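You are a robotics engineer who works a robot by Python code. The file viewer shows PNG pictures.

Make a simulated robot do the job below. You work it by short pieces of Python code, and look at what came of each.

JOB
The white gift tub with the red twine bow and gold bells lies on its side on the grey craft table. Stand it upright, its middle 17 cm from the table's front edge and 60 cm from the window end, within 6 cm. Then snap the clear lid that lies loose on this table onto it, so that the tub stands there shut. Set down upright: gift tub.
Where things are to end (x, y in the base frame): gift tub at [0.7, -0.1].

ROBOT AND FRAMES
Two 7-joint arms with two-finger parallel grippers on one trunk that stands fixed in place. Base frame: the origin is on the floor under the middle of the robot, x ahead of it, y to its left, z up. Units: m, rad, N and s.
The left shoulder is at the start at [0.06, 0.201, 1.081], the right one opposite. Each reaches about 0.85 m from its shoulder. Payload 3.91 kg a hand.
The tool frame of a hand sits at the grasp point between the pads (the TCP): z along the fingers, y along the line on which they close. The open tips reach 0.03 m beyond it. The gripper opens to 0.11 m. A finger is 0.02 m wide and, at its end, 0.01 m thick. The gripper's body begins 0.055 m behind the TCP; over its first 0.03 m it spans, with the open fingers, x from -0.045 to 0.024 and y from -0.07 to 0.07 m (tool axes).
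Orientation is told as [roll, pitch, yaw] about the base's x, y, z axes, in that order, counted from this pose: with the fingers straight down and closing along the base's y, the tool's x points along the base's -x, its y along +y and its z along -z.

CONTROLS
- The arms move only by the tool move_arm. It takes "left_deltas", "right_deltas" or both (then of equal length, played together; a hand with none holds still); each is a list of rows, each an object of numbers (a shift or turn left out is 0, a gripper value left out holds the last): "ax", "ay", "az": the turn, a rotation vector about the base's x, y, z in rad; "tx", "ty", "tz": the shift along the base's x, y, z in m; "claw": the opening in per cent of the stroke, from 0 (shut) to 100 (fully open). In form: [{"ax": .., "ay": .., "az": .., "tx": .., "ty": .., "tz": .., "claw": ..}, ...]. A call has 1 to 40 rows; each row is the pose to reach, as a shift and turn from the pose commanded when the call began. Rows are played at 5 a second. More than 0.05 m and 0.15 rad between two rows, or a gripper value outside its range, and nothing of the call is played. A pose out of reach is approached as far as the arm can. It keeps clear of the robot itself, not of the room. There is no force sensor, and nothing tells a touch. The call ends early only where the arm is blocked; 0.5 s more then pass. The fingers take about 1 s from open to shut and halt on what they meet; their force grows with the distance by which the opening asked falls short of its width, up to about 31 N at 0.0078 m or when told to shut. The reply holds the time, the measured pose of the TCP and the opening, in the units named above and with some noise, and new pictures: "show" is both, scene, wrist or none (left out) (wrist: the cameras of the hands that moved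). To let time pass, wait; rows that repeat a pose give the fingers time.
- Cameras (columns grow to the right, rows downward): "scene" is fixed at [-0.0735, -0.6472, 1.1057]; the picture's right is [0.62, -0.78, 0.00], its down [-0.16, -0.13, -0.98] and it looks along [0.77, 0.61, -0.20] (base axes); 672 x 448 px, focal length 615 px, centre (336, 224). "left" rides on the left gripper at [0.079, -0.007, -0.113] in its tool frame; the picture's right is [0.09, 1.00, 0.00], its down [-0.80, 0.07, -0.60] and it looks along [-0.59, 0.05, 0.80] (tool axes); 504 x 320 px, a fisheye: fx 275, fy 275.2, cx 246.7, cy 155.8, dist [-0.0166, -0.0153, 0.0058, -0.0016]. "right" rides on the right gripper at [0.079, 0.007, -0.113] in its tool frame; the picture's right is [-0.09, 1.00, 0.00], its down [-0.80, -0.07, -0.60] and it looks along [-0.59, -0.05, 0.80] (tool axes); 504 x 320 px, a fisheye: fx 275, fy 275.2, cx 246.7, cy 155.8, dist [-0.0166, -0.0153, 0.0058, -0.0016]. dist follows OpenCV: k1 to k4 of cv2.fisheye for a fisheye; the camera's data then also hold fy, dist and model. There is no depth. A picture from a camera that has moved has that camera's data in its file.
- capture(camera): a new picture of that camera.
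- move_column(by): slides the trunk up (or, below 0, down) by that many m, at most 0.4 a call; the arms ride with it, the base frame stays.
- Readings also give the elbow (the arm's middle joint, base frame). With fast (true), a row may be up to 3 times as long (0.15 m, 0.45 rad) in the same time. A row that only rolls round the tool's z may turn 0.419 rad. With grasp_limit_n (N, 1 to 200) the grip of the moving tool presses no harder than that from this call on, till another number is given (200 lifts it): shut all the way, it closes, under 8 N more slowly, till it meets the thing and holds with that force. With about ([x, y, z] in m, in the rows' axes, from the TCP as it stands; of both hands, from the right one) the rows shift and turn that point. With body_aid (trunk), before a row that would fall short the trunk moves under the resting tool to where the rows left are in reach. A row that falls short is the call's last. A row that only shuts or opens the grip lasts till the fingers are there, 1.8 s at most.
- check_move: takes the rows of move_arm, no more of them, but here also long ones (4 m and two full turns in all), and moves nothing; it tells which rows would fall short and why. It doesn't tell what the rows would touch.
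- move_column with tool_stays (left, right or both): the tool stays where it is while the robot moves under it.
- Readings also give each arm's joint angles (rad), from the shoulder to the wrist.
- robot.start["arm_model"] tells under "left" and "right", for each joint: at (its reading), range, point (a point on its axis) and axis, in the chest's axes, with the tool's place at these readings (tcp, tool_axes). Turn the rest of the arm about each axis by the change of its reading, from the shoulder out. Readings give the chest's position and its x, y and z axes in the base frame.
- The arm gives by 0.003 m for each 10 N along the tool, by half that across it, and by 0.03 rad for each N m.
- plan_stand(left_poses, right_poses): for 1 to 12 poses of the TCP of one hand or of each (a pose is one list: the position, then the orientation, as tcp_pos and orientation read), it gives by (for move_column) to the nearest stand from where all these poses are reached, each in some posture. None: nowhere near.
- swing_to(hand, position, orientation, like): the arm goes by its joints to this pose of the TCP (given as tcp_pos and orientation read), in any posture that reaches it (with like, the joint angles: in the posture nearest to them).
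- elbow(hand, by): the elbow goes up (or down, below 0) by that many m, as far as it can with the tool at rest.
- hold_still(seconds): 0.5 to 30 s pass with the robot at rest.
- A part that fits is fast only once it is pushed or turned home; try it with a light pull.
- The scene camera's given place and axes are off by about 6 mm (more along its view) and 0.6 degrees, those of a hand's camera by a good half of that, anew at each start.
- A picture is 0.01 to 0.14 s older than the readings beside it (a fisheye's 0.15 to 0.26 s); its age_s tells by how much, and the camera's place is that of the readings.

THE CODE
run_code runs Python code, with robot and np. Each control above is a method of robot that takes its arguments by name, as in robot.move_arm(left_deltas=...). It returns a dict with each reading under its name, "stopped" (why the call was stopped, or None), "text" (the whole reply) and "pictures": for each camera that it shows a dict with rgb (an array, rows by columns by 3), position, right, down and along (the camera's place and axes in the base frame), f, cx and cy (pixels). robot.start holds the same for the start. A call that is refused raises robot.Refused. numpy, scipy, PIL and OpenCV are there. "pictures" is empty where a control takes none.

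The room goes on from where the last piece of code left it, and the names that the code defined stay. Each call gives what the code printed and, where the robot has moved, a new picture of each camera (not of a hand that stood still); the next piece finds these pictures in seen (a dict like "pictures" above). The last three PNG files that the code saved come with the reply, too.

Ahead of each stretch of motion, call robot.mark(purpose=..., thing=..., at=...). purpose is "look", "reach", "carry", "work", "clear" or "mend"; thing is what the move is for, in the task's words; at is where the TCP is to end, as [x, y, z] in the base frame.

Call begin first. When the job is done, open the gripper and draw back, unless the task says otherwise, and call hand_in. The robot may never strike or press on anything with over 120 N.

Request:
begin()

```text
The code runs in /workdir/runs/start0.
t: 0.0
left_tcp_pos: [0.4148, 0.1628, 1.0472]
left_orientation: [0.001, 0.003, -0.001]
left_finger_gap: 0.1097
left_joint angles: [-0.265, 0.319, -0.002, 1.841, -0.379, 1.105, 0.457]
left_elbow: [0.1652, 0.2844, 1.3924]
right_tcp_pos: [0.4995, -0.3423, 1.0499]
right_orientation: [0.001, 0.002, 0.001]
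right_finger_gap: 0.1101
right_joint angles: [-0.038, 0.454, -0.29, 1.429, -0.23, 1.204, -0.143]
right_elbow: [0.2061, -0.3023, 1.3686]
trunk travel left (down, up): [-0.525, 0.065]
chest position: [0.0022, 0.0003, 1.0807]
chest axes: [[1.0, 0.0, -0.0018], [0.0, 1.0, 0.0003], [0.0018, -0.0003, 1.0]]
at 0 s; pictures: scene, right, left
```

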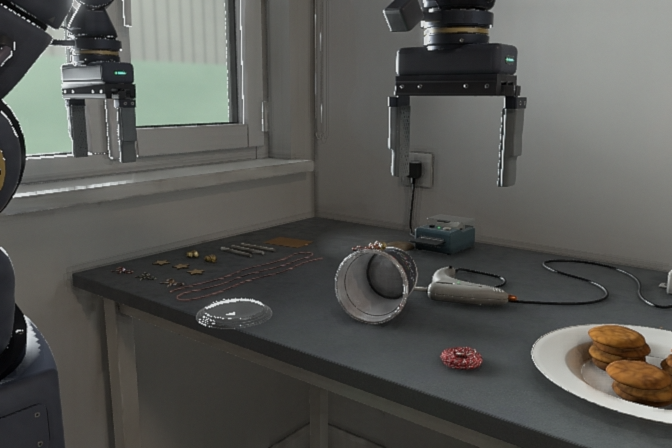

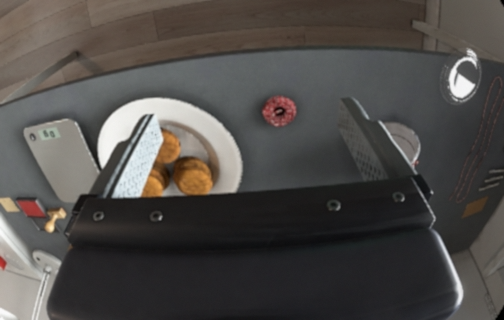

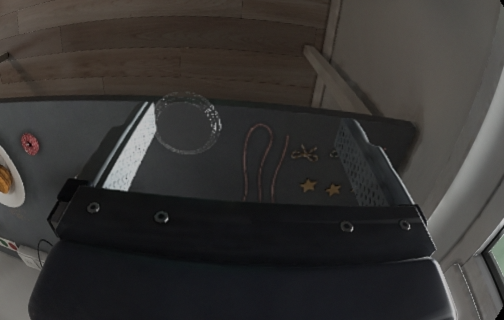

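```python
from PIL import Image
import cv2, os
print(robot.start.keys())
P=robot.start['pictures']
for k,v in P.items():
    print(k,{a:b for a,b in v.items() if a!='rgb'})
def up(rgb,name,box=None,s=3,gain=1.0):
    im=Image.fromarray(np.clip(rgb.astype(float)*gain,0,255).astype(np.uint8))
    if box: im=im.crop(box)
    im=im.resize((int(im.width*s),int(im.height*s)),Image.BICUBIC)
    im.save(name)
up(P['scene']['rgb'],'a.png',(170,190,540,390),4,1.5)
up(P['left']['rgb'],'b.png',None,3,1.8)
up(P['right']['rgb'],'c.png',None,3,1.2)
print(robot.start['arm_model'])
```

```text
dict_keys(['stopped', 'text', 't', 'left_tcp_pos', 'left_orientation', 'left_finger_gap', 'left_joint angles', 'left_elbow', 'right_tcp_pos', 'right_orientation', 'right_finger_gap', 'right_joint angles', 'right_elbow', 'trunk travel left (down, up)', 'chest position', 'chest axes', 'pictures', 'arm_model'])
scene {'position': array([-0.0735, -0.6472,  1.1057]), 'right': array([ 0.6244, -0.7811,  0.    ]), 'down': array([-0.1578, -0.1261, -0.9794]), 'along': array([ 0.765 ,  0.6116, -0.202 ]), 'f': 615.4, 'cx': 336.0, 'cy': 224.0, 'age_s': 0.108}
right {'position': array([ 0.4195, -0.335 ,  1.1645]), 'right': array([0.0886, 0.996 , 0.003 ]), 'down': array([ 0.8014, -0.073 ,  0.5938]), 'along': array([ 0.5917, -0.0502, -0.8046]), 'f': 275.0, 'cx': 246.7, 'cy': 155.8, 'fy': 275.2, 'dist': array([-0.0166, -0.0153,  0.0058, -0.0016]), 'model': 'fisheye', 'age_s': 0.174}
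left {'position': array([0.3346, 0.1546, 1.1603]), 'right': array([-0.087 ,  0.9962,  0.0011]), 'down': array([0.8012, 0.0693, 0.5943]), 'along': array([ 0.5919,  0.0525, -0.8042]), 'f': 275.0, 'cx': 246.7, 'cy': 155.8, 'fy': 275.2, 'dist': array([-0.0166, -0.0153,  0.0058, -0.0016]), 'model': 'fisheye', 'age_s': 0.175}
{'left': {'at': [-0.26512, 0.31974, -0.00175, 1.84115, -0.37926, 1.10479, 0.4564], 'range': [[-2.25147, 2.25147], [-1.46608, 2.05949], [-2.56563, 2.56563], [0.03491, 2.6529], [-2.86234, 2.86234], [-2.00713, 2.00713], [-3.00197, 3.00197]], 'point': [[0.0583, 0.1465, -0.1509], [0.058, 0.2017, 0.0003], [0.0886, 0.2269, 0.0936], [0.16, 0.2857, 0.3114], [0.2402, 0.2464, 0.2668], [0.4106, 0.1628, 0.1719], [0.4107, 0.1628, 0.1019]], 'axis': [[-0.0017, 0.3432, 0.9393], [0.2626, 0.9064, -0.3307], [-0.3017, -0.2484, -0.9205], [0.2611, 0.907, -0.3304], [-0.8031, 0.394, 0.4471], [0.4408, 0.8976, 0.0009], [-0.0027, 0.0003, 1.0]], 'slides': [False, False, False, False, False, False, False], 'tcp': [0.4111, 0.1627, -0.0331], 'tool_axes': [[-1.0, 0.0, -0.0027], [0.0, 1.0, -0.0003], [0.0027, -0.0003, -1.0]]}, 'right': {'at': [-0.03752, 0.45431, -0.28903, 1.42977, -0.23108, 1.20445, -0.14312], 'range': [[-2.25147, 2.25147], [-1.46608, 2.05949], [-2.56563, 2.56563], [0.03491, 2.6529], [-2.86234, 2.86234], [-2.00713, 2.00713], [-3.00197, 3.00197]], 'point': [[0.0583, -0.1459, -0.1508], [0.058, -0.2011, 0.0004], [0.1023, -0.2307, 0.0866], [0.2057, -0.2999, 0.2879], [0.2981, -0.3132, 0.2524], [0.4943, -0.3414, 0.1769], [0.4945, -0.3414, 0.1069]], 'axis': [[0.0017, 0.3426, -0.9395], [-0.0382, 0.9388, 0.3423], [0.437, -0.2924, 0.8506], [0.2195, 0.9518, 0.2144], [0.9251, -0.1332, -0.3557], [0.1427, 0.9898, 0.0004], [0.0027, 0.0, -1.0]], 'slides': [False, False, False, False, False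, False, False], 'tcp': [0.4949, -0.3414, -0.0281], 'tool_axes': [[-1.0, 0.0, -0.0027], [0.0, 1.0, 0.0], [0.0027, 0.0, -1.0]]}}
at 0 s; pictures: a.png, b.png, c.png
```

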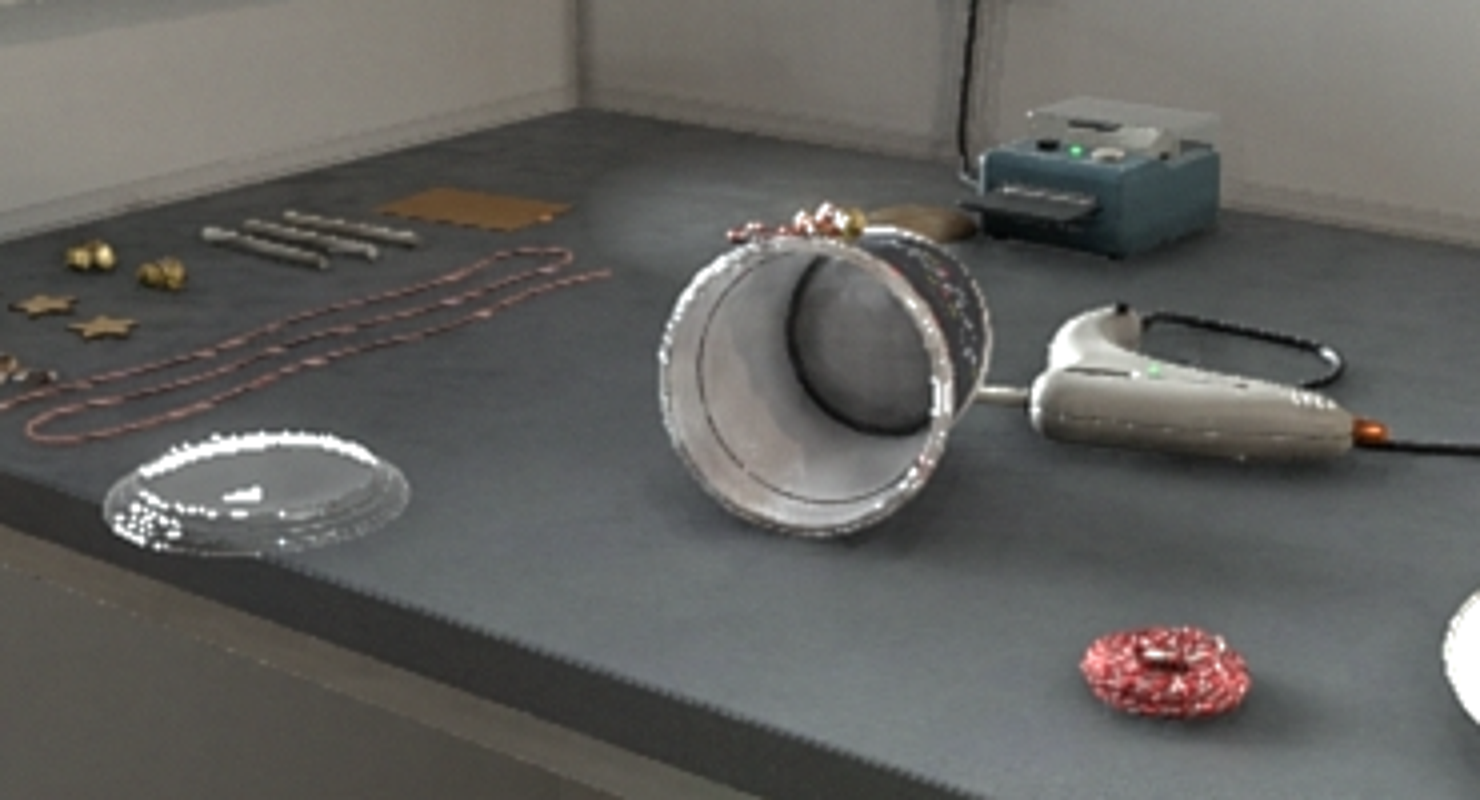

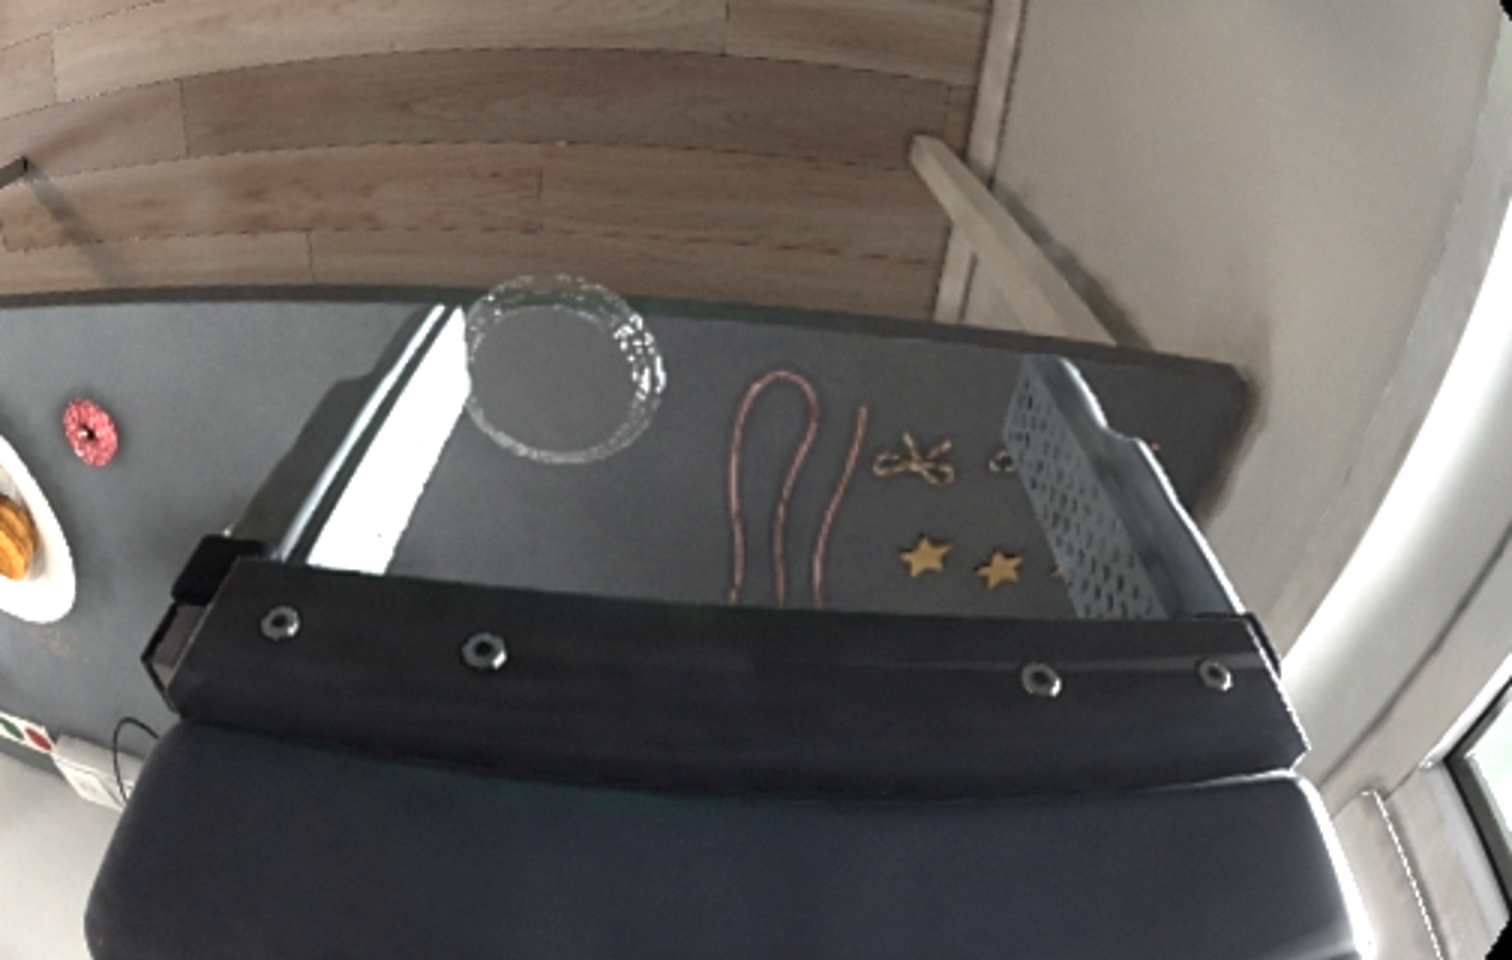

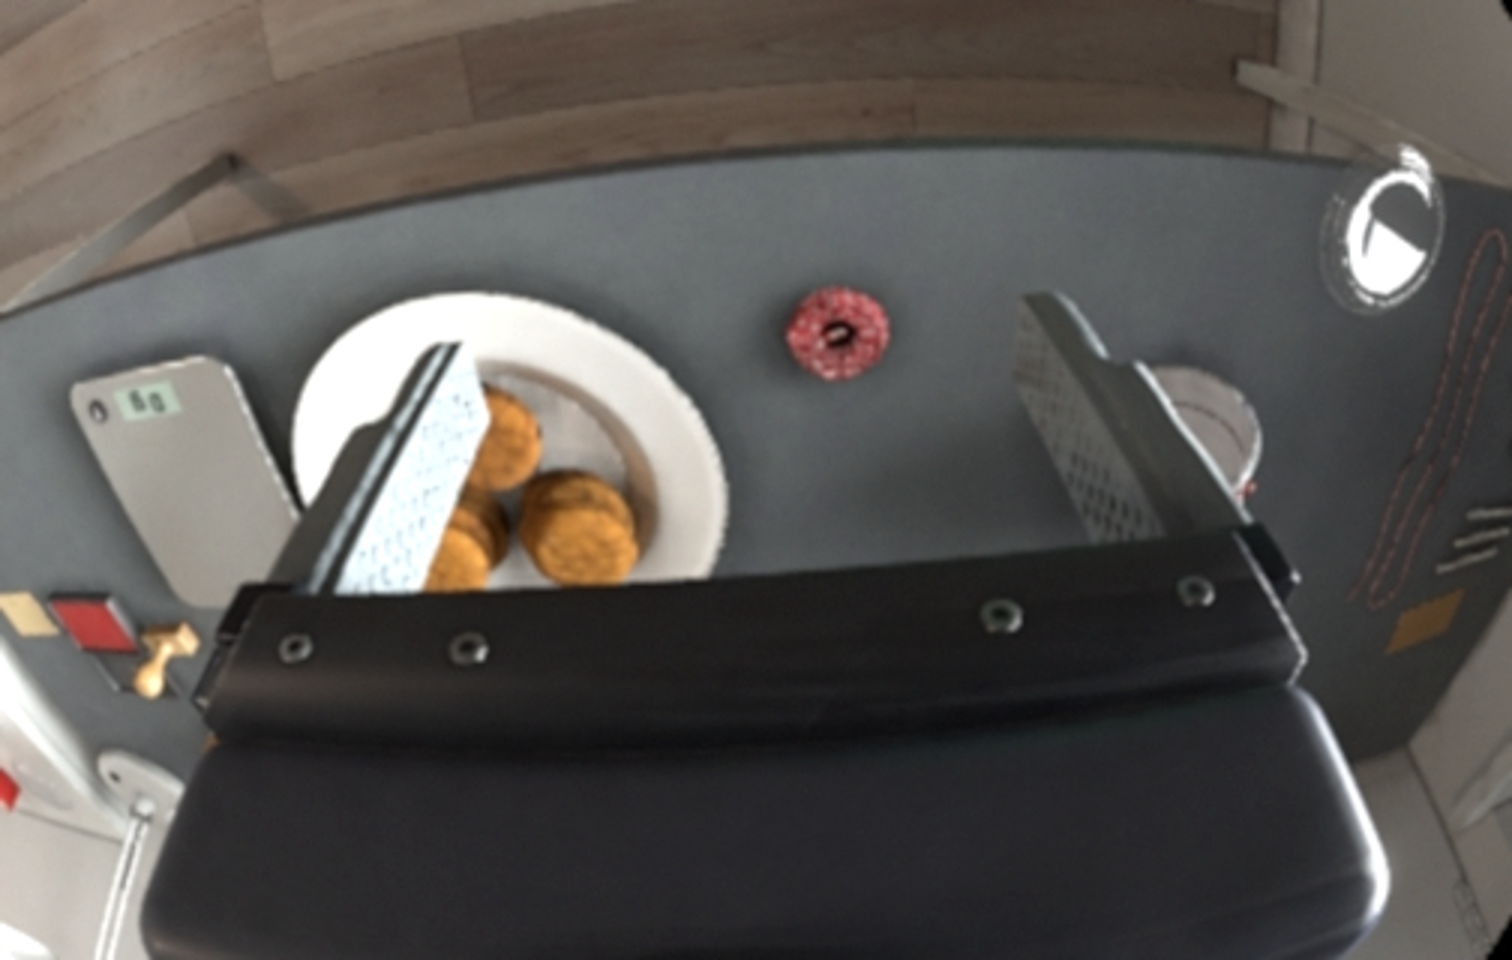

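```python
def ray(c,u,v):
    if c.get('model')=='fisheye':
        K=np.array([[c['f'],0,c['cx']],[0,c['fy'],c['cy']],[0,0,1]])
        xd=(u-c['cx'])/c['f']; yd=(v-c['cy'])/c['fy']
        td=np.hypot(xd,yd); th=td; k=c['dist']
        for i in range(20):
            th=td/(1+k[0]*th**2+k[1]*th**4+k[2]*th**6+k[3]*th**8)
        if td<1e-9: d=np.array([0,0,1.])
        else: d=np.array([np.sin(th)*xd/td,np.sin(th)*yd/td,np.cos(th)])
    else:
        d=np.array([(u-c['cx'])/c['f'],(v-c['cy'])/c['f'],1.])
    w=d[0]*np.array(c['right'])+d[1]*np.array(c['down'])+d[2]*np.array(c['along'])
    return np.array(c['position']),w/np.linalg.norm(w)
def proj(c,p):
    p=np.atleast_2d(p)-np.array(c['position'])
    x=p@np.array(c['right']);y=p@np.array(c['down']);z=p@np.array(c['along'])
    if c.get('model')=='fisheye':
        r=np.hypot(x,y); th=np.arctan2(r,z);k=c['dist']
        td=th*(1+k[0]*th**2+k[1]*th**4+k[2]*th**6+k[3]*th**8)
        return np.stack([c['cx']+c['f']*td*x/np.maximum(r,1e-9),c['cy']+c['fy']*td*y/np.maximum(r,1e-9)],1)
    return np.stack([c['cx']+c['f']*x/z,c['cy']+c['f']*y/z],1)
def tri(obs):
    A=np.zeros((3,3));b=np.zeros(3);R=[]
    for c,u,v in obs:
        o,d=ray(c,u,v);M=np.eye(3)-np.outer(d,d);A+=M;b+=M@o;R.append((o,M))
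    p=np.linalg.solve(A,b)
    return p,[round(float(np.linalg.norm(M@(p-o))),4) for o,M in R]
def onz(c,u,v,z):
    o,d=ray(c,u,v);return o+d*(z-o[2])/d[2]
S,L,R=P['scene'],P['left'],P['right']
def sa(u,v): return (S,170+u/4-0.5+0.125,190+v/4-0.5+0.125)
def la(u,v): return (L,u/3-1/3,v/3-1/3)
def ra(u,v): return (R,u/3-1/3,v/3-1/3)
print('twine ball',tri([sa(1165,665),la(90,432),ra(838,335)]))
print('star1',tri([sa(103,327),la(925,556)]))
print('star2',tri([sa(43,305),la(999,570)]))
print('twine bend',tri([sa(30,432),la(780,373),ra(1495,233)]))
print('lid',tri([sa(257,490),la(563,372),ra(1383,232)]))
print('table corner',tri([(S,73,274),la(1243,375)]))
up(S['rgb'],'a.png',(320,225,440,335),10,1.6)
up(S['rgb'],'b.png',(185,285,285,340),12,1.6)
up(L['rgb'],'c.png',(140,80,235,165),12,2)
```

```text
twine ball (array([ 0.62698462, -0.29970397,  0.77035843]), [0.0009, 0.0022, 0.0014])
star1 (array([0.67836068, 0.30782138, 0.76799696]), [0.0048, 0.0048])
star2 (array([0.68566048, 0.36309009, 0.76880579]), [0.0061, 0.0061])
twine bend (array([0.55349214, 0.19759508, 0.76585649]), [0.0064, 0.0044, 0.0035])
lid (array([0.56725816, 0.07403337, 0.76094427]), [0.0037, 0.0023, 0.0045])
table corner (array([0.52331546, 0.4946957 , 0.76156214]), [0.0037, 0.0037])
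at 0 s; pictures: a.png, b.png, c.png
```

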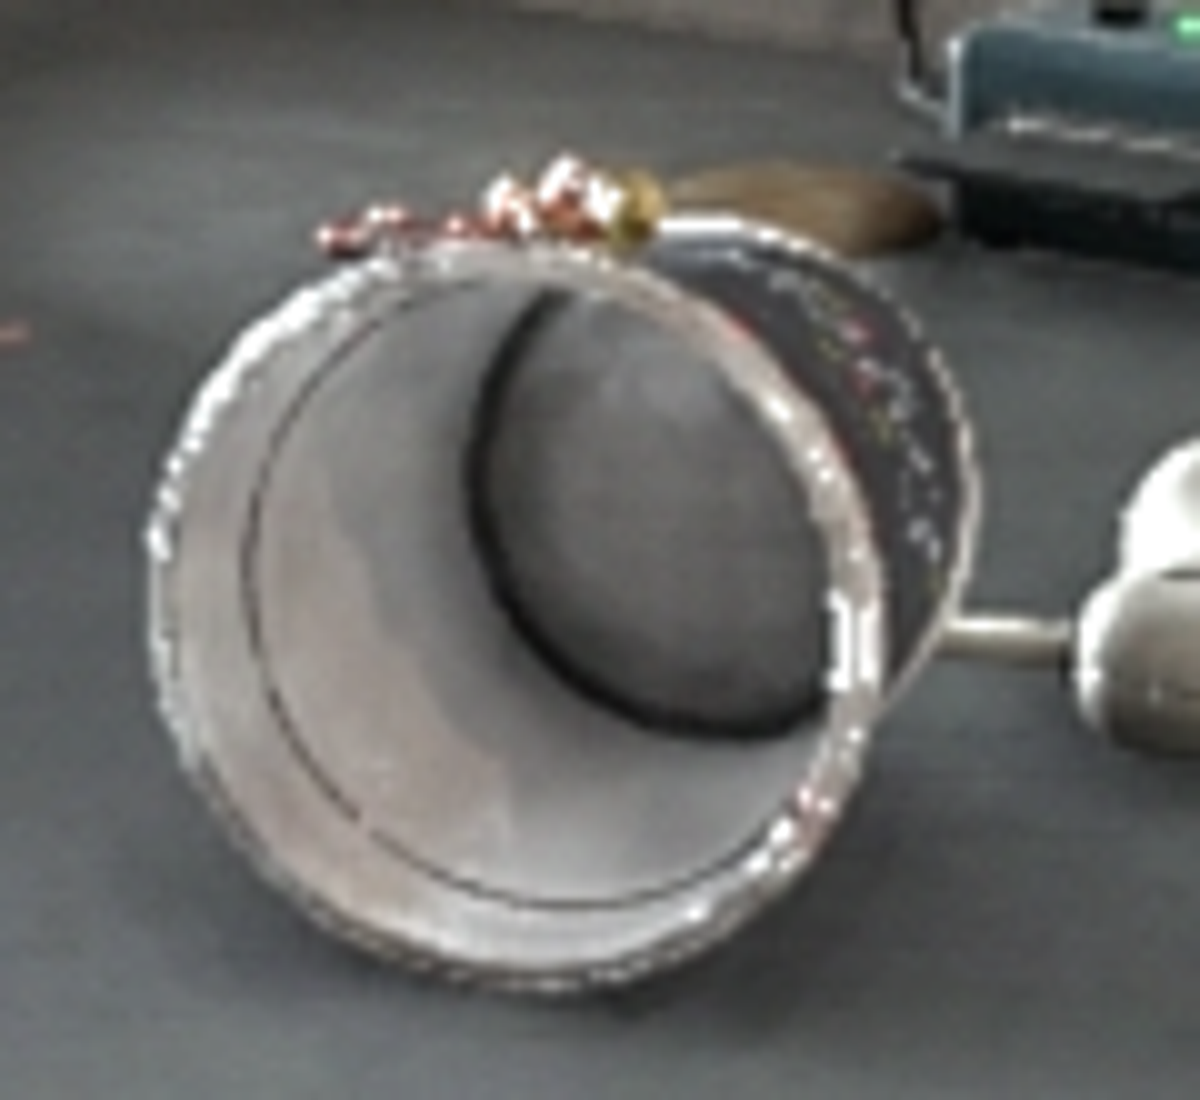

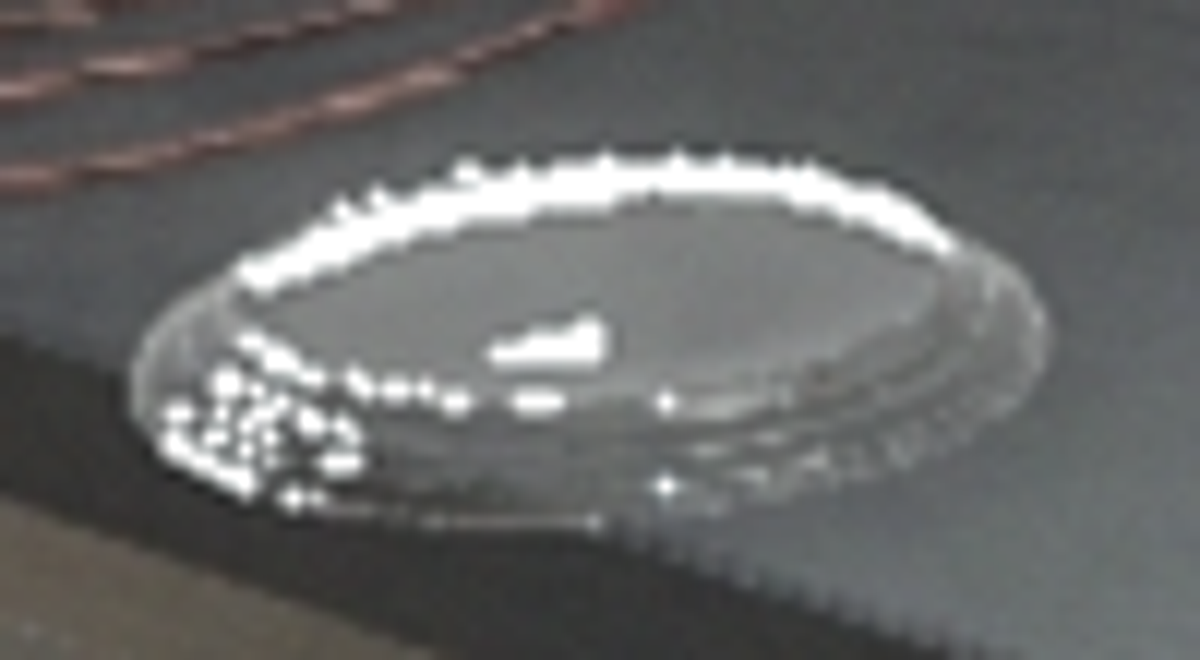

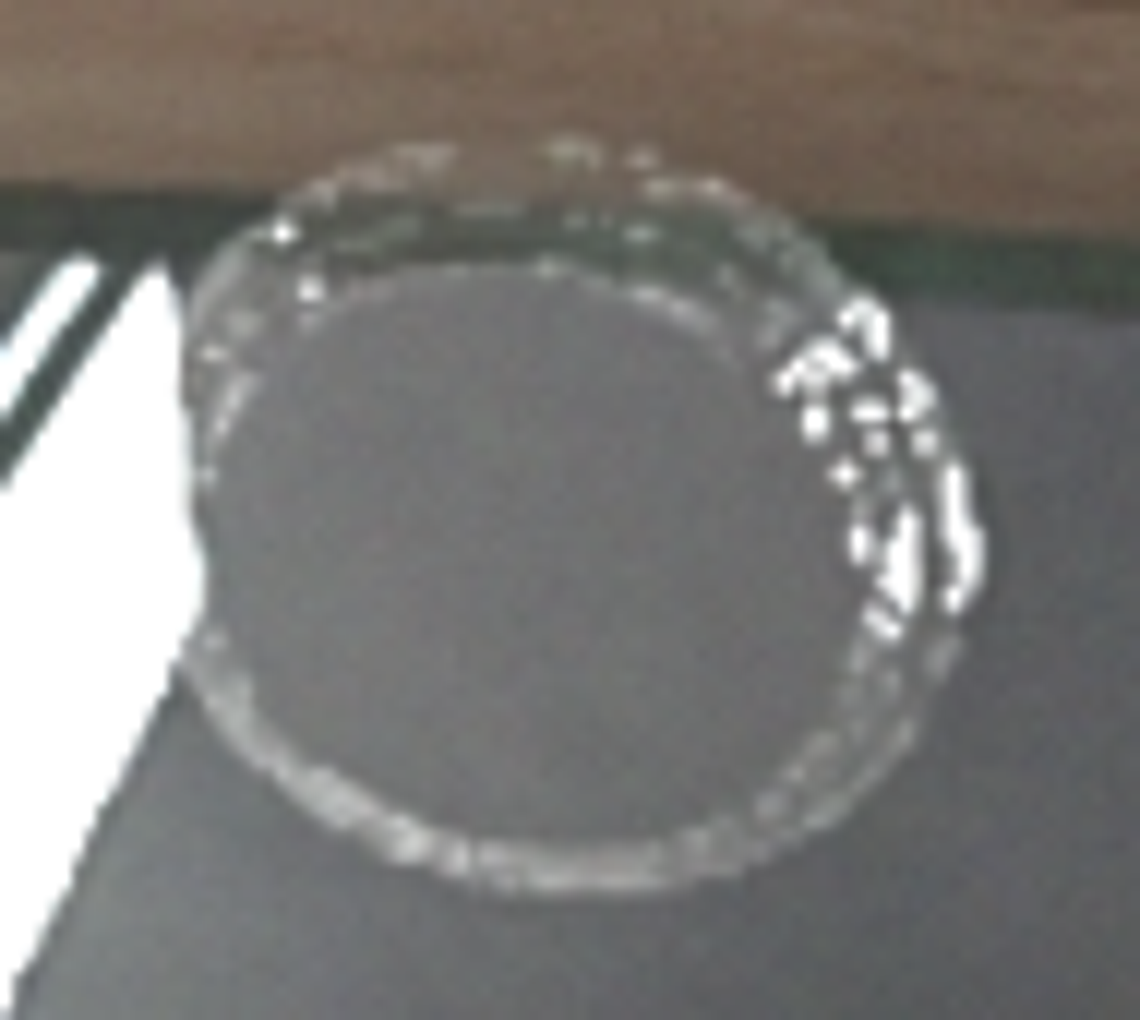

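```python
def avg(cam,n=6):
    ims=[];c=None
    for i in range(n):
        r=robot.capture(camera=cam);c=r['pictures'][cam];ims.append(c['rgb'].astype(float))
    c=dict(c);c['rgb']=np.mean(ims,0);c['sd']=np.std(ims,0).mean();return c
S0=avg('scene');L0=avg('left');R0=avg('right')
print(S0['sd'],L0['sd'],R0['sd'])
for c in (S0,L0,R0): print(c['position'],c['along'])
def up2(rgb,name,box,s,lo=0,hi=255,pts=None):
    a=np.clip((rgb.astype(float)-lo)/(hi-lo)*255,0,255).astype(np.uint8)
    im=Image.fromarray(a).crop(box);im=im.resize((im.width*s,im.height*s),Image.LANCZOS)
    a=np.array(im)
    if pts is not None:
        cols=[(255,0,0),(0,255,0),(0,128,255),(255,255,0),(255,0,255),(0,255,255)]
        for i,pp in enumerate(pts):
            for u,v in pp:
                cv2.circle(a,(int(round((u-box[0]+0.5)*s-0.5)),int(round((v-box[1]+0.5)*s-0.5))),2,cols[i%6],-1)
    Image.fromarray(a).save(name)
up2(S0['rgb'],'a.png',(185,285,285,340),14,20,140)
up2(L0['rgb'],'b.png',(140,80,235,165),12,20,110)
up2(R0['rgb'],'c.png',(370,35,500,185),8,20,180)
```

```text
0.6637948731169165 1.806272047086242 3.0167234714970466
[-0.0735 -0.6472  1.1057] [ 0.765   0.6116 -0.202 ]
[0.3346 0.1546 1.1603] [ 0.5919  0.0525 -0.8042]
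[ 0.4195 -0.335   1.1645] [ 0.5917 -0.0502 -0.8046]
at 0 s; pictures: a.png, b.png, c.png
```

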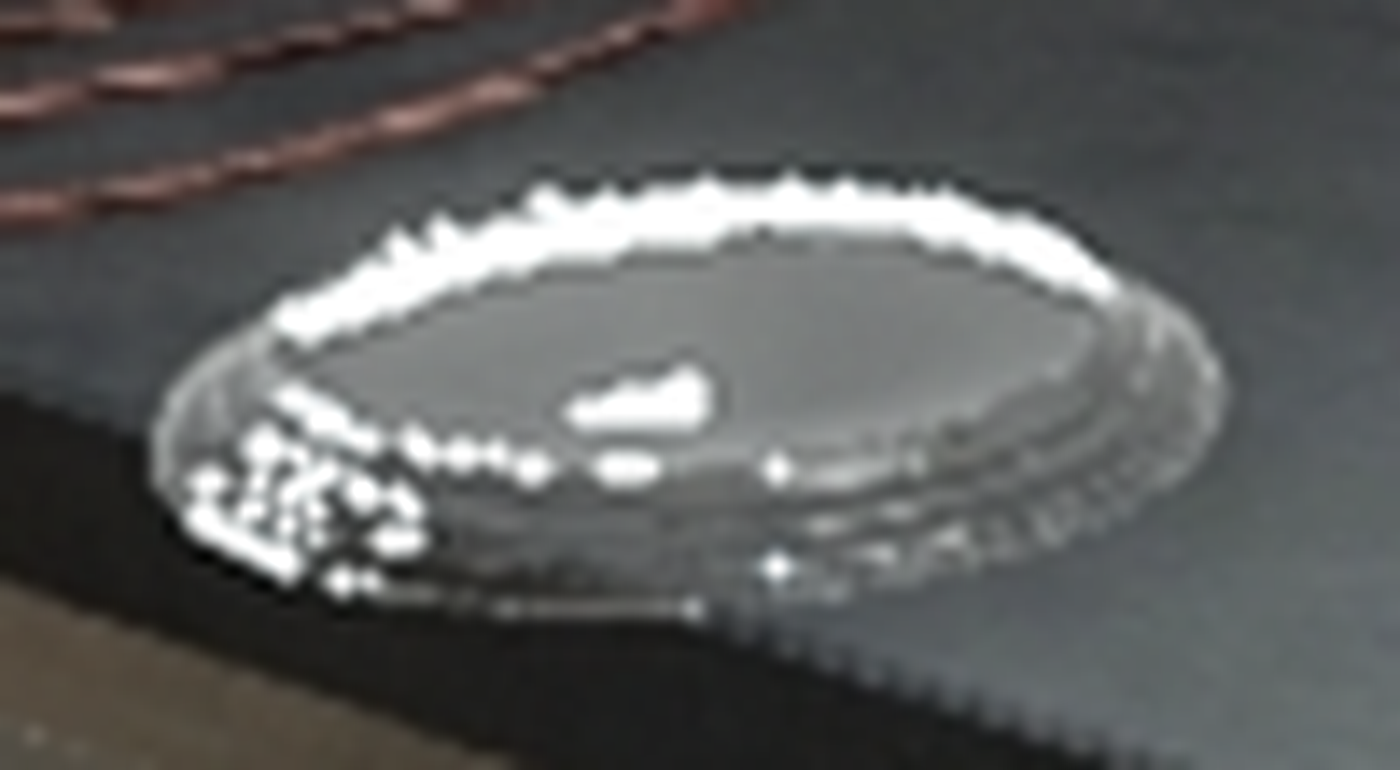

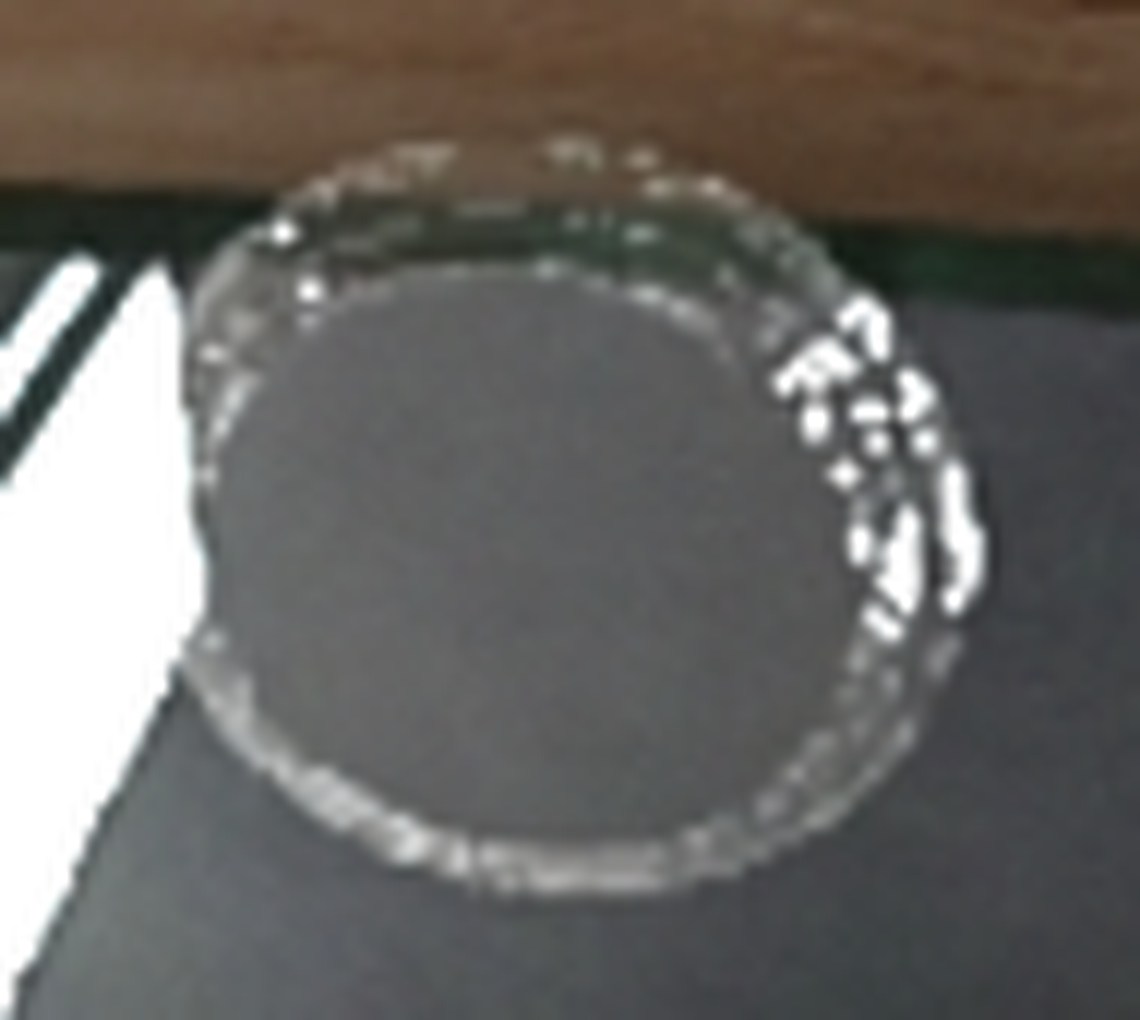

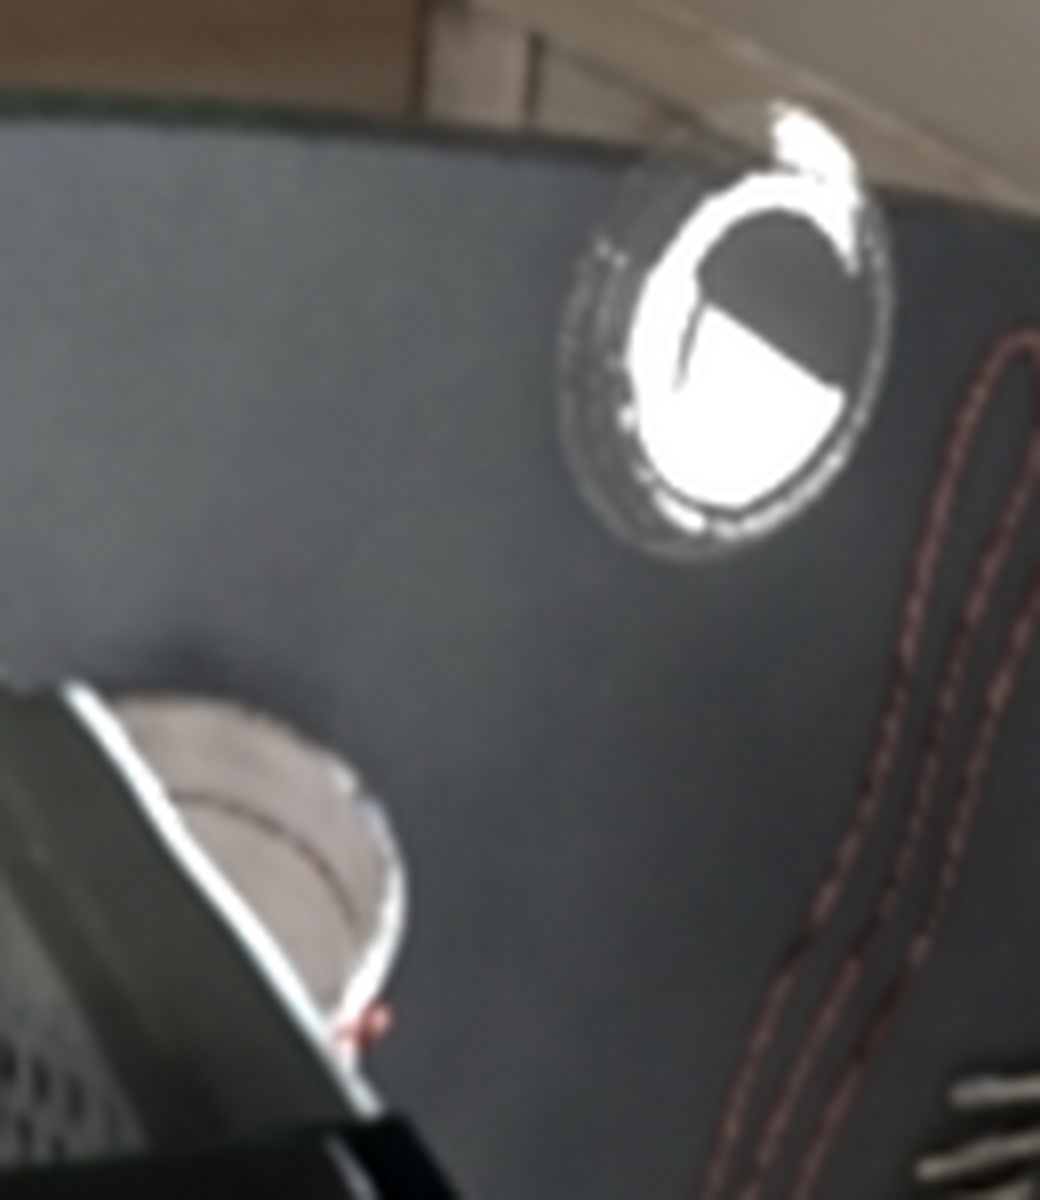

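```python
from scipy.optimize import least_squares
from scipy.spatial.transform import Rotation as Rot
def px(pts,box,s): return np.array([[box[0]+(u+0.5)/s-0.5,box[1]+(v+0.5)/s-0.5] for u,v in pts])
def circ(c,n,r,N=720):
    n=np.array(n,float);n/=np.linalg.norm(n)
    a=np.cross(n,[0,0,1.]) if abs(n[2])<0.9 else np.cross(n,[1.,0,0]);a/=np.linalg.norm(a);b=np.cross(n,a)
    t=np.linspace(0,2*np.pi,N,endpoint=False)
    return np.array(c)+r*(np.outer(np.cos(t),a)+np.outer(np.sin(t),b))
def cres(cam,pts,c,n,r):
    q=proj(cam,circ(c,n,r,360));q2=np.roll(q,-1,0);cen=q.mean(0)
    out=[]
    for p in pts:
        i=np.argmin(np.linalg.norm((q+q2)/2-p,axis=1));t=q2[i]-q[i];t/=np.linalg.norm(t);nn=np.array([t[1],-t[0]])
        if nn@(q[i]-cen)<0: nn=-nn
        out.append(nn@(p-q[i]))
    return np.array(out)
lo_S=px([(152,455),(190,375),(165,505),(280,575),(400,600),(560,612),(700,610),(900,580),(1100,520),(1200,455),(1228,390),(1190,320)],(185,285),14)
li_S=px([(290,400),(420,450),(540,468),(640,470),(780,470),(900,450),(1050,380),(1100,310),(1020,245),(850,205),(650,215),(450,265),(310,325)],(185,285),14)
lo_L=px([(200,300),(280,215),(420,148),(570,140),(710,180),(850,280),(940,390),(985,550),(955,660),(900,760),(760,862),(600,897),(450,880),(300,805),(195,680)],(140,80),12)
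li_L=px([(210,470),(240,385),(330,305),(450,268),(550,266),(650,290),(720,330),(815,420),(862,540),(855,660),(790,775),(700,835),(560,850),(400,820),(280,750)],(140,80),12)
lo_R=px([(560,390),(575,280),(620,190),(780,100),(850,150),(890,260),(890,340),(850,450),(770,535),(690,560),(610,520),(570,450)],(370,35),8)
li_R=px([(632,360),(660,260),(720,195),(780,178),(840,210),(865,300),(845,410),(790,480),(720,510),(660,470)],(370,35),8)
for nm,obs in (('outer',[(S0,lo_S),(L0,lo_L),(R0,lo_R)]),('inner',[(S0,li_S),(L0,li_L),(R0,li_R)])):
    f=lambda x:np.concatenate([cres(c,p,x[:3],[0,0,1],x[3]) for c,p in obs])
    r=least_squares(f,[0.567,0.074,0.765,0.055],x_scale=0.01);print(nm,r.x.round(4),np.abs(r.fun).mean())
for c,po,pi in ((S0,lo_S,li_S),(L0,lo_L,li_L),(R0,lo_R,li_R)):
    f=lambda x:np.concatenate([cres(c,po,[x[0],x[1],0.76],[0,0,1],x[2]),cres(c,pi,[x[0],x[1],0.76+x[4]],[0,0,1],x[3])])
    r=least_squares(f,[0.567,0.074,0.06,0.05,0.01],x_scale=0.01);print(r.x.round(4),np.abs(r.fun).mean())
# tub
tm=px([(150,570),(185,420),(260,315),(380,255),(520,240),(660,275),(790,370),(860,490),(885,620),(865,760),(790,880),(680,960),(540,993),(400,965),(280,885),(190,760)],(320,225),10)
tb=px([(700,215),(800,238),(880,290),(945,370),(978,480),(965,590),(920,665)],(320,225),10)
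ti=px([(555,290),(490,380),(470,480),(490,580),(560,665),(650,718),(740,735),(820,715)],(320,225),10)
ts=px([(470,285),(370,320),(290,410),(250,530),(260,650),(310,770),(400,860),(500,900),(600,905),(700,875)],(320,225),10)
tmR=px([(130,697),(200,695),(280,720),(350,770),(395,840),(407,910),(390,970)],(370,35),8)
ZT=0.76
def tubm(x):
    cx,cy,yaw,H,rm,rb=x[:6]
    tl=np.arctan2(rm-rb,H)
    ax=np.array([np.cos(yaw)*np.cos(tl),np.sin(yaw)*np.cos(tl),-np.sin(tl)])
    cm=np.array([cx,cy,ZT+rm*np.cos(tl)])
    return cm,ax,cm+ax*H
def f(x):
    cm,ax,cb=tubm(x)
    return np.concatenate([cres(S0,tm,cm,ax,x[4]),cres(S0,tb,cb,ax,x[5]),cres(S0,ti,cb-ax*0.006,ax,x[5]-0.004),0.5*cres(R0,tmR,cm,ax,x[4]),cres(S0,ts,cm+ax*x[6],ax,x[7])])
r=least_squares(f,[0.65,-0.1,0.3,0.11,0.058,0.045,0.02,0.052],x_scale=0.01);print(r.x.round(4),np.abs(r.fun).mean(),tubm(r.x));print(r.fun.round(1))
xt=r.x;cm,ax,cb=tubm(xt)
up2(S0['rgb'],'a.png',(320,225,440,335),9,10,200,[proj(S0,circ(cm,ax,xt[4],90)),proj(S0,circ(cb,ax,xt[5],90))])
# table edge
for u,v in [(100,291),(200,330),(300,370),(400,410)]: pass
for c,pp in ((L0,[(30,99.5),(100,101),(230,106),(300,113),(380,120)]),(R0,[(60,85),(150,64),(250,53),(330,49),(400,51)])):
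    print([onz(c,u,v,0.76).round(3) for u,v in pp])
```

```text
outer [0.5679 0.0723 0.7614 0.0616] 1.3321127553709402
inner [0.5679 0.0709 0.7707 0.0466] 1.2938625171437637
[0.5657 0.0756 0.0622 0.0463 0.0095] 0.3594815937115828
[0.5727 0.0698 0.0621 0.0484 0.0096] 0.33621647535136223
[0.5648 0.0723 0.0617 0.0439 0.0067] 0.20321137526266753
[ 0.6735 -0.1184  0.3261  0.1243  0.0594  0.0466  0.0206  0.0504] 0.2619564919053937 (array([ 0.67347722, -0.11844259,  0.81910545]), array([ 0.94231613,  0.31864242, -0.1025052 ]), array([ 0.79061067, -0.07883413,  0.80636366]))
[-0.1  0.4  0.8 -0.1 -0.5 -0.1  0.4  0.2 -0.  -0.  -0.4 -0.3 -0.  -0.
 -0.3 -0.3  0.3 -0.2 -0.5 -0.3 -0.1  0.2  0.2  0.4  0.  -0.   0.2 -0.6
 -0.4  0.2  0.3  0.3  0.5  0.2 -0.2 -0.5 -0.4 -0.4 -0.3  0.5  0.  -0.2
 -0.5  0.   0.4  0.2  0.  -0.1]
[array([ 0.527, -0.266,  0.76 ]), array([ 0.532, -0.087,  0.76 ]), array([0.532, 0.145, 0.76 ]), array([0.534, 0.261, 0.76 ]), array([0.529, 0.413, 0.76 ])]
[array([ 0.525, -0.688,  0.76 ]), array([ 0.525, -0.496,  0.76 ]), array([ 0.528, -0.338,  0.76 ]), array([ 0.527, -0.216,  0.76 ]), array([ 0.526, -0.09 ,  0.76 ])]
at 0 s; pictures: a.png
```

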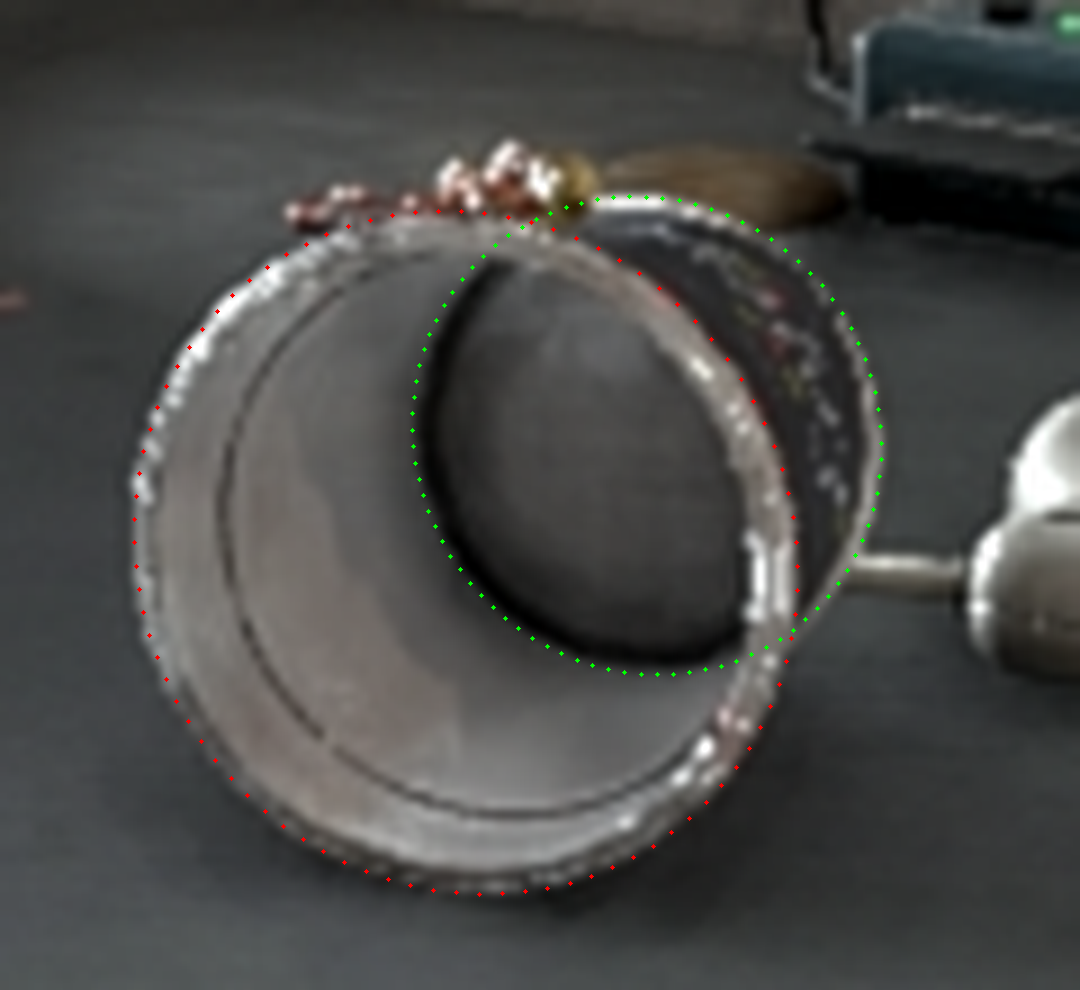

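```python
AM=robot.start['arm_model']
R_DEF=np.diag([-1.,1,-1])
def ori2R(o): return Rot.from_euler('xyz',o).as_matrix()@R_DEF
def R2ori(Rm): return Rot.from_matrix(Rm@R_DEF.T).as_euler('xyz')
def fk(hand,q,chest=None):
    m=AM[hand];Rr=np.eye(3);t=np.zeros(3);pts=[]
    for i in range(7):
        p=np.array(m['point'][i]);a=np.array(m['axis'][i]);a=a/np.linalg.norm(a)
        pts.append(Rr@p+t)
        Ri=Rot.from_rotvec(a*(q[i]-m['at'][i])).as_matrix()
        t=t+Rr@(p-Ri@p);Rr=Rr@Ri
    ch=np.array(chest if chest is not None else robot.start['chest position'])
    return Rr@np.array(m['tcp'])+t+ch,Rr@np.array(m['tool_axes']).T,np.array(pts)+ch
q=np.array(AM['right']['at'])
for q4 in (0.035,0.2,0.4,0.6,0.8,1.0,1.43):
    qq=q.copy();qq[3]=q4;p,Rm,pts=fk('right',qq);print(q4,np.linalg.norm(pts[5]-pts[1]).round(4))
def frame(z,y):
    z=np.array(z,float);z/=np.linalg.norm(z);y=np.array(y,float);y=y-z*(y@z);y/=np.linalg.norm(y)
    return np.stack([np.cross(y,z),y,z],1)
def row(p0,R0_,p,Rm,claw=None):
    rv=Rot.from_matrix(Rm@R0_.T).as_rotvec();d=np.array(p)-p0
    r=dict(tx=float(d[0]),ty=float(d[1]),tz=float(d[2]),ax=float(rv[0]),ay=float(rv[1]),az=float(rv[2]))
    if claw is not None: r['claw']=float(claw)
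    return r
pR=np.array(robot.start['right_tcp_pos']);RR=ori2R(robot.start['right_orientation'])
yaw=xt[2];rh=np.array([np.sin(yaw),-np.cos(yaw),0]);uu=np.cross(rh,ax);print(uu)
for phi in (35,45):
    e=np.cos(np.radians(phi))*uu+np.sin(np.radians(phi))*rh
    Rg=frame(ax-0.07*e,-e);pg=cm+e*0.055+Rg[:,2]*0.0
    pp=pg-Rg[:,2]*0.09
    print(phi,pg,R2ori(Rg),np.linalg.norm(Rot.from_matrix(Rg@RR.T).as_rotvec()))
    Rf=ori2R([0,0,-0.5]);
    print(robot.check_move(right_deltas=[row(pR,RR,pp,Rg),row(pR,RR,pg,Rg),row(pR,RR,pg+[0,0,0.05],Rg),row(pR,RR,[0.67,-0.15,0.93],Rf),row(pR,RR,[0.67,-0.15,0.885],Rf)])['text'])
for x in (0.68,0.69,0.70):
    print(x,robot.check_move(right_deltas=[row(pR,RR,[x,-0.1,0.92],RR)])['text'])
```

```text
0.035 0.6499
0.2 0.6467
0.4 0.637
0.6 0.621
0.8 0.5987
1.0 0.5705
1.43 0.4911
[0.0971038  0.03283547 0.99473247]
35 [ 0.68795743 -0.14684762  0.86392149] [-1.3757693  -0.60718162  1.82522187] 1.85298639211016
every row is in reach
45 [ 0.68971158 -0.15400715  0.85779146] [-1.35619716 -0.78014441  1.79472548] 1.765117142923858
every row is in reach
0.68 every row is in reach
0.69 every row is in reach
0.7 every row is in reach
at 0 s; pictures: scene
```

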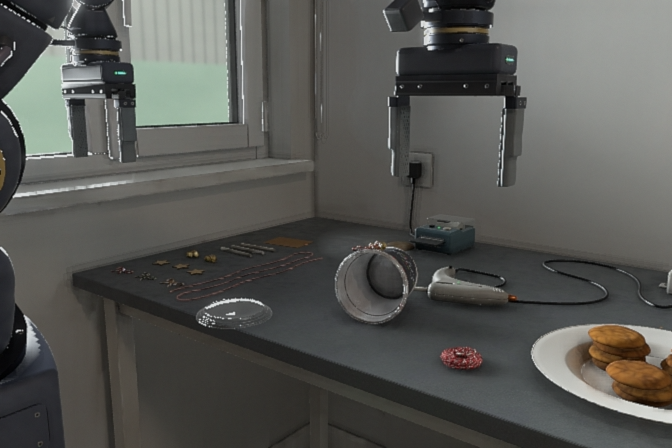

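```python
from scipy.spatial.transform import Slerp, RotationSpline
from scipy.interpolate import PchipInterpolator
CMD={h:[np.array(robot.start[h+'_tcp_pos']),ori2R(robot.start[h+'_orientation']),100.] for h in ('left','right')}
def plan(hand,wps,v=0.035,w=0.13,nmin=2,n=None):
    p0,R0_,c0=CMD[hand]
    Ps=[p0];Rs=[R0_];Cs=[c0]
    for wp in wps:
        Ps.append(np.array(wp[0],float));Rs.append(wp[1] if len(wp)>1 and wp[1] is not None else Rs[-1]);Cs.append(wp[2] if len(wp)>2 and wp[2] is not None else Cs[-1])
    Ps=np.array(Ps);seg=[max(np.linalg.norm(Ps[i+1]-Ps[i])/v,np.linalg.norm(Rot.from_matrix(Rs[i+1]@Rs[i].T).as_rotvec())/w,1e-3) for i in range(len(Ps)-1)]
    s=np.concatenate([[0],np.cumsum(seg)]);T=s[-1]
    N=n or max(nmin,int(np.ceil(T+min(2.0,T))))
    while True:
        k=np.arange(1,N+1)-0.5;rmp=min(2.5,N/2);vel=np.minimum(1,np.minimum(k/rmp,(N-k)/rmp));ss=np.clip(np.cumsum(vel)/vel.sum()*T,0,T)
        pp=PchipInterpolator(s,Ps)(ss);RRs=Slerp(s,Rot.from_matrix(Rs))(ss).as_matrix();cc=np.interp(ss,s,Cs)
        dp=np.linalg.norm(np.diff(np.vstack([p0,pp]),axis=0),axis=1).max()
        al=[R0_]+list(RRs);dr=max(np.linalg.norm(Rot.from_matrix(al[i+1]@al[i].T).as_rotvec()) for i in range(N))
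        if dp<0.048 and dr<0.146: break
        N+=1
    rows=[row(p0,R0_,pp[i],RRs[i],cc[i]) for i in range(N)]
    return rows,[Ps[-1],Rs[-1],Cs[-1]]
def rep(r,hand):
    p=np.array(r[hand+'_tcp_pos']);Rm=ori2R(r[hand+'_orientation'])
    print('t',r['t'],hand,'pos',p,'err mm',((p-CMD[hand][0])*1000).round(1),'rot err',Rot.from_matrix(Rm@CMD[hand][1].T).as_rotvec().round(3),'gap',r[hand+'_finger_gap'],'stopped',r['stopped'])
    print('  q',r[hand+'_joint angles'],'elbow',r[hand+'_elbow'],'chest',r['chest position'])
def go(hand,wps,v=0.035,w=0.13,nmin=2,n=None,**kw):
    global last
    rows,end=plan(hand,wps,v,w,nmin,n)
    last=robot.move_arm(**{hand+'_deltas':rows},**kw)
    CMD[hand]=end
    print(len(rows),'rows');rep(last,hand)
    if last['stopped']: print(last['text'])
    return last
def chk(hand,wps,**k):
    rows,end=plan(hand,wps,**k);print(len(rows),robot.check_move(**{hand+'_deltas':rows})['text'])
phi=np.radians(40);e=np.cos(phi)*uu+np.sin(phi)*rh
Rg=frame(ax-0.07*e,-e);pg=cm+e*0.055
pp=pg-Rg[:,2]*0.10
print(pg,pp)
chk('right',[(pp,Rg,45)])
robot.mark(purpose='reach',thing='gift tub',at=pg.round(3).tolist())
go('right',[(pp,Rg,45)])
R1=avg('right',4);S1=avg('scene',2)
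up2(R1['rgb'],'a.png',(0,0,504,320),3,0,230,[proj(R1,circ(cm,ax,xt[4],90)),proj(R1,circ(cb,ax,xt[5],90))])
```

```text
[ 0.68889316 -0.15054956  0.86101596] [ 0.59684881 -0.18641239  0.8765625 ]
16 every row is in reach
16 rows
t 3.7 right pos [ 0.5957 -0.1874  0.8761] err mm [-1.1 -1.  -0.5] rot err [-0.002 -0.005  0.005] gap 0.05 stopped None
  q [-0.18, 1.22, -0.625, 1.852, -0.454, -1.414, -0.604] elbow [0.3719, -0.1889, 1.2122] chest [0.0025, 0.0006, 1.0808]
at 4 s; pictures: scene, right, a.png
```

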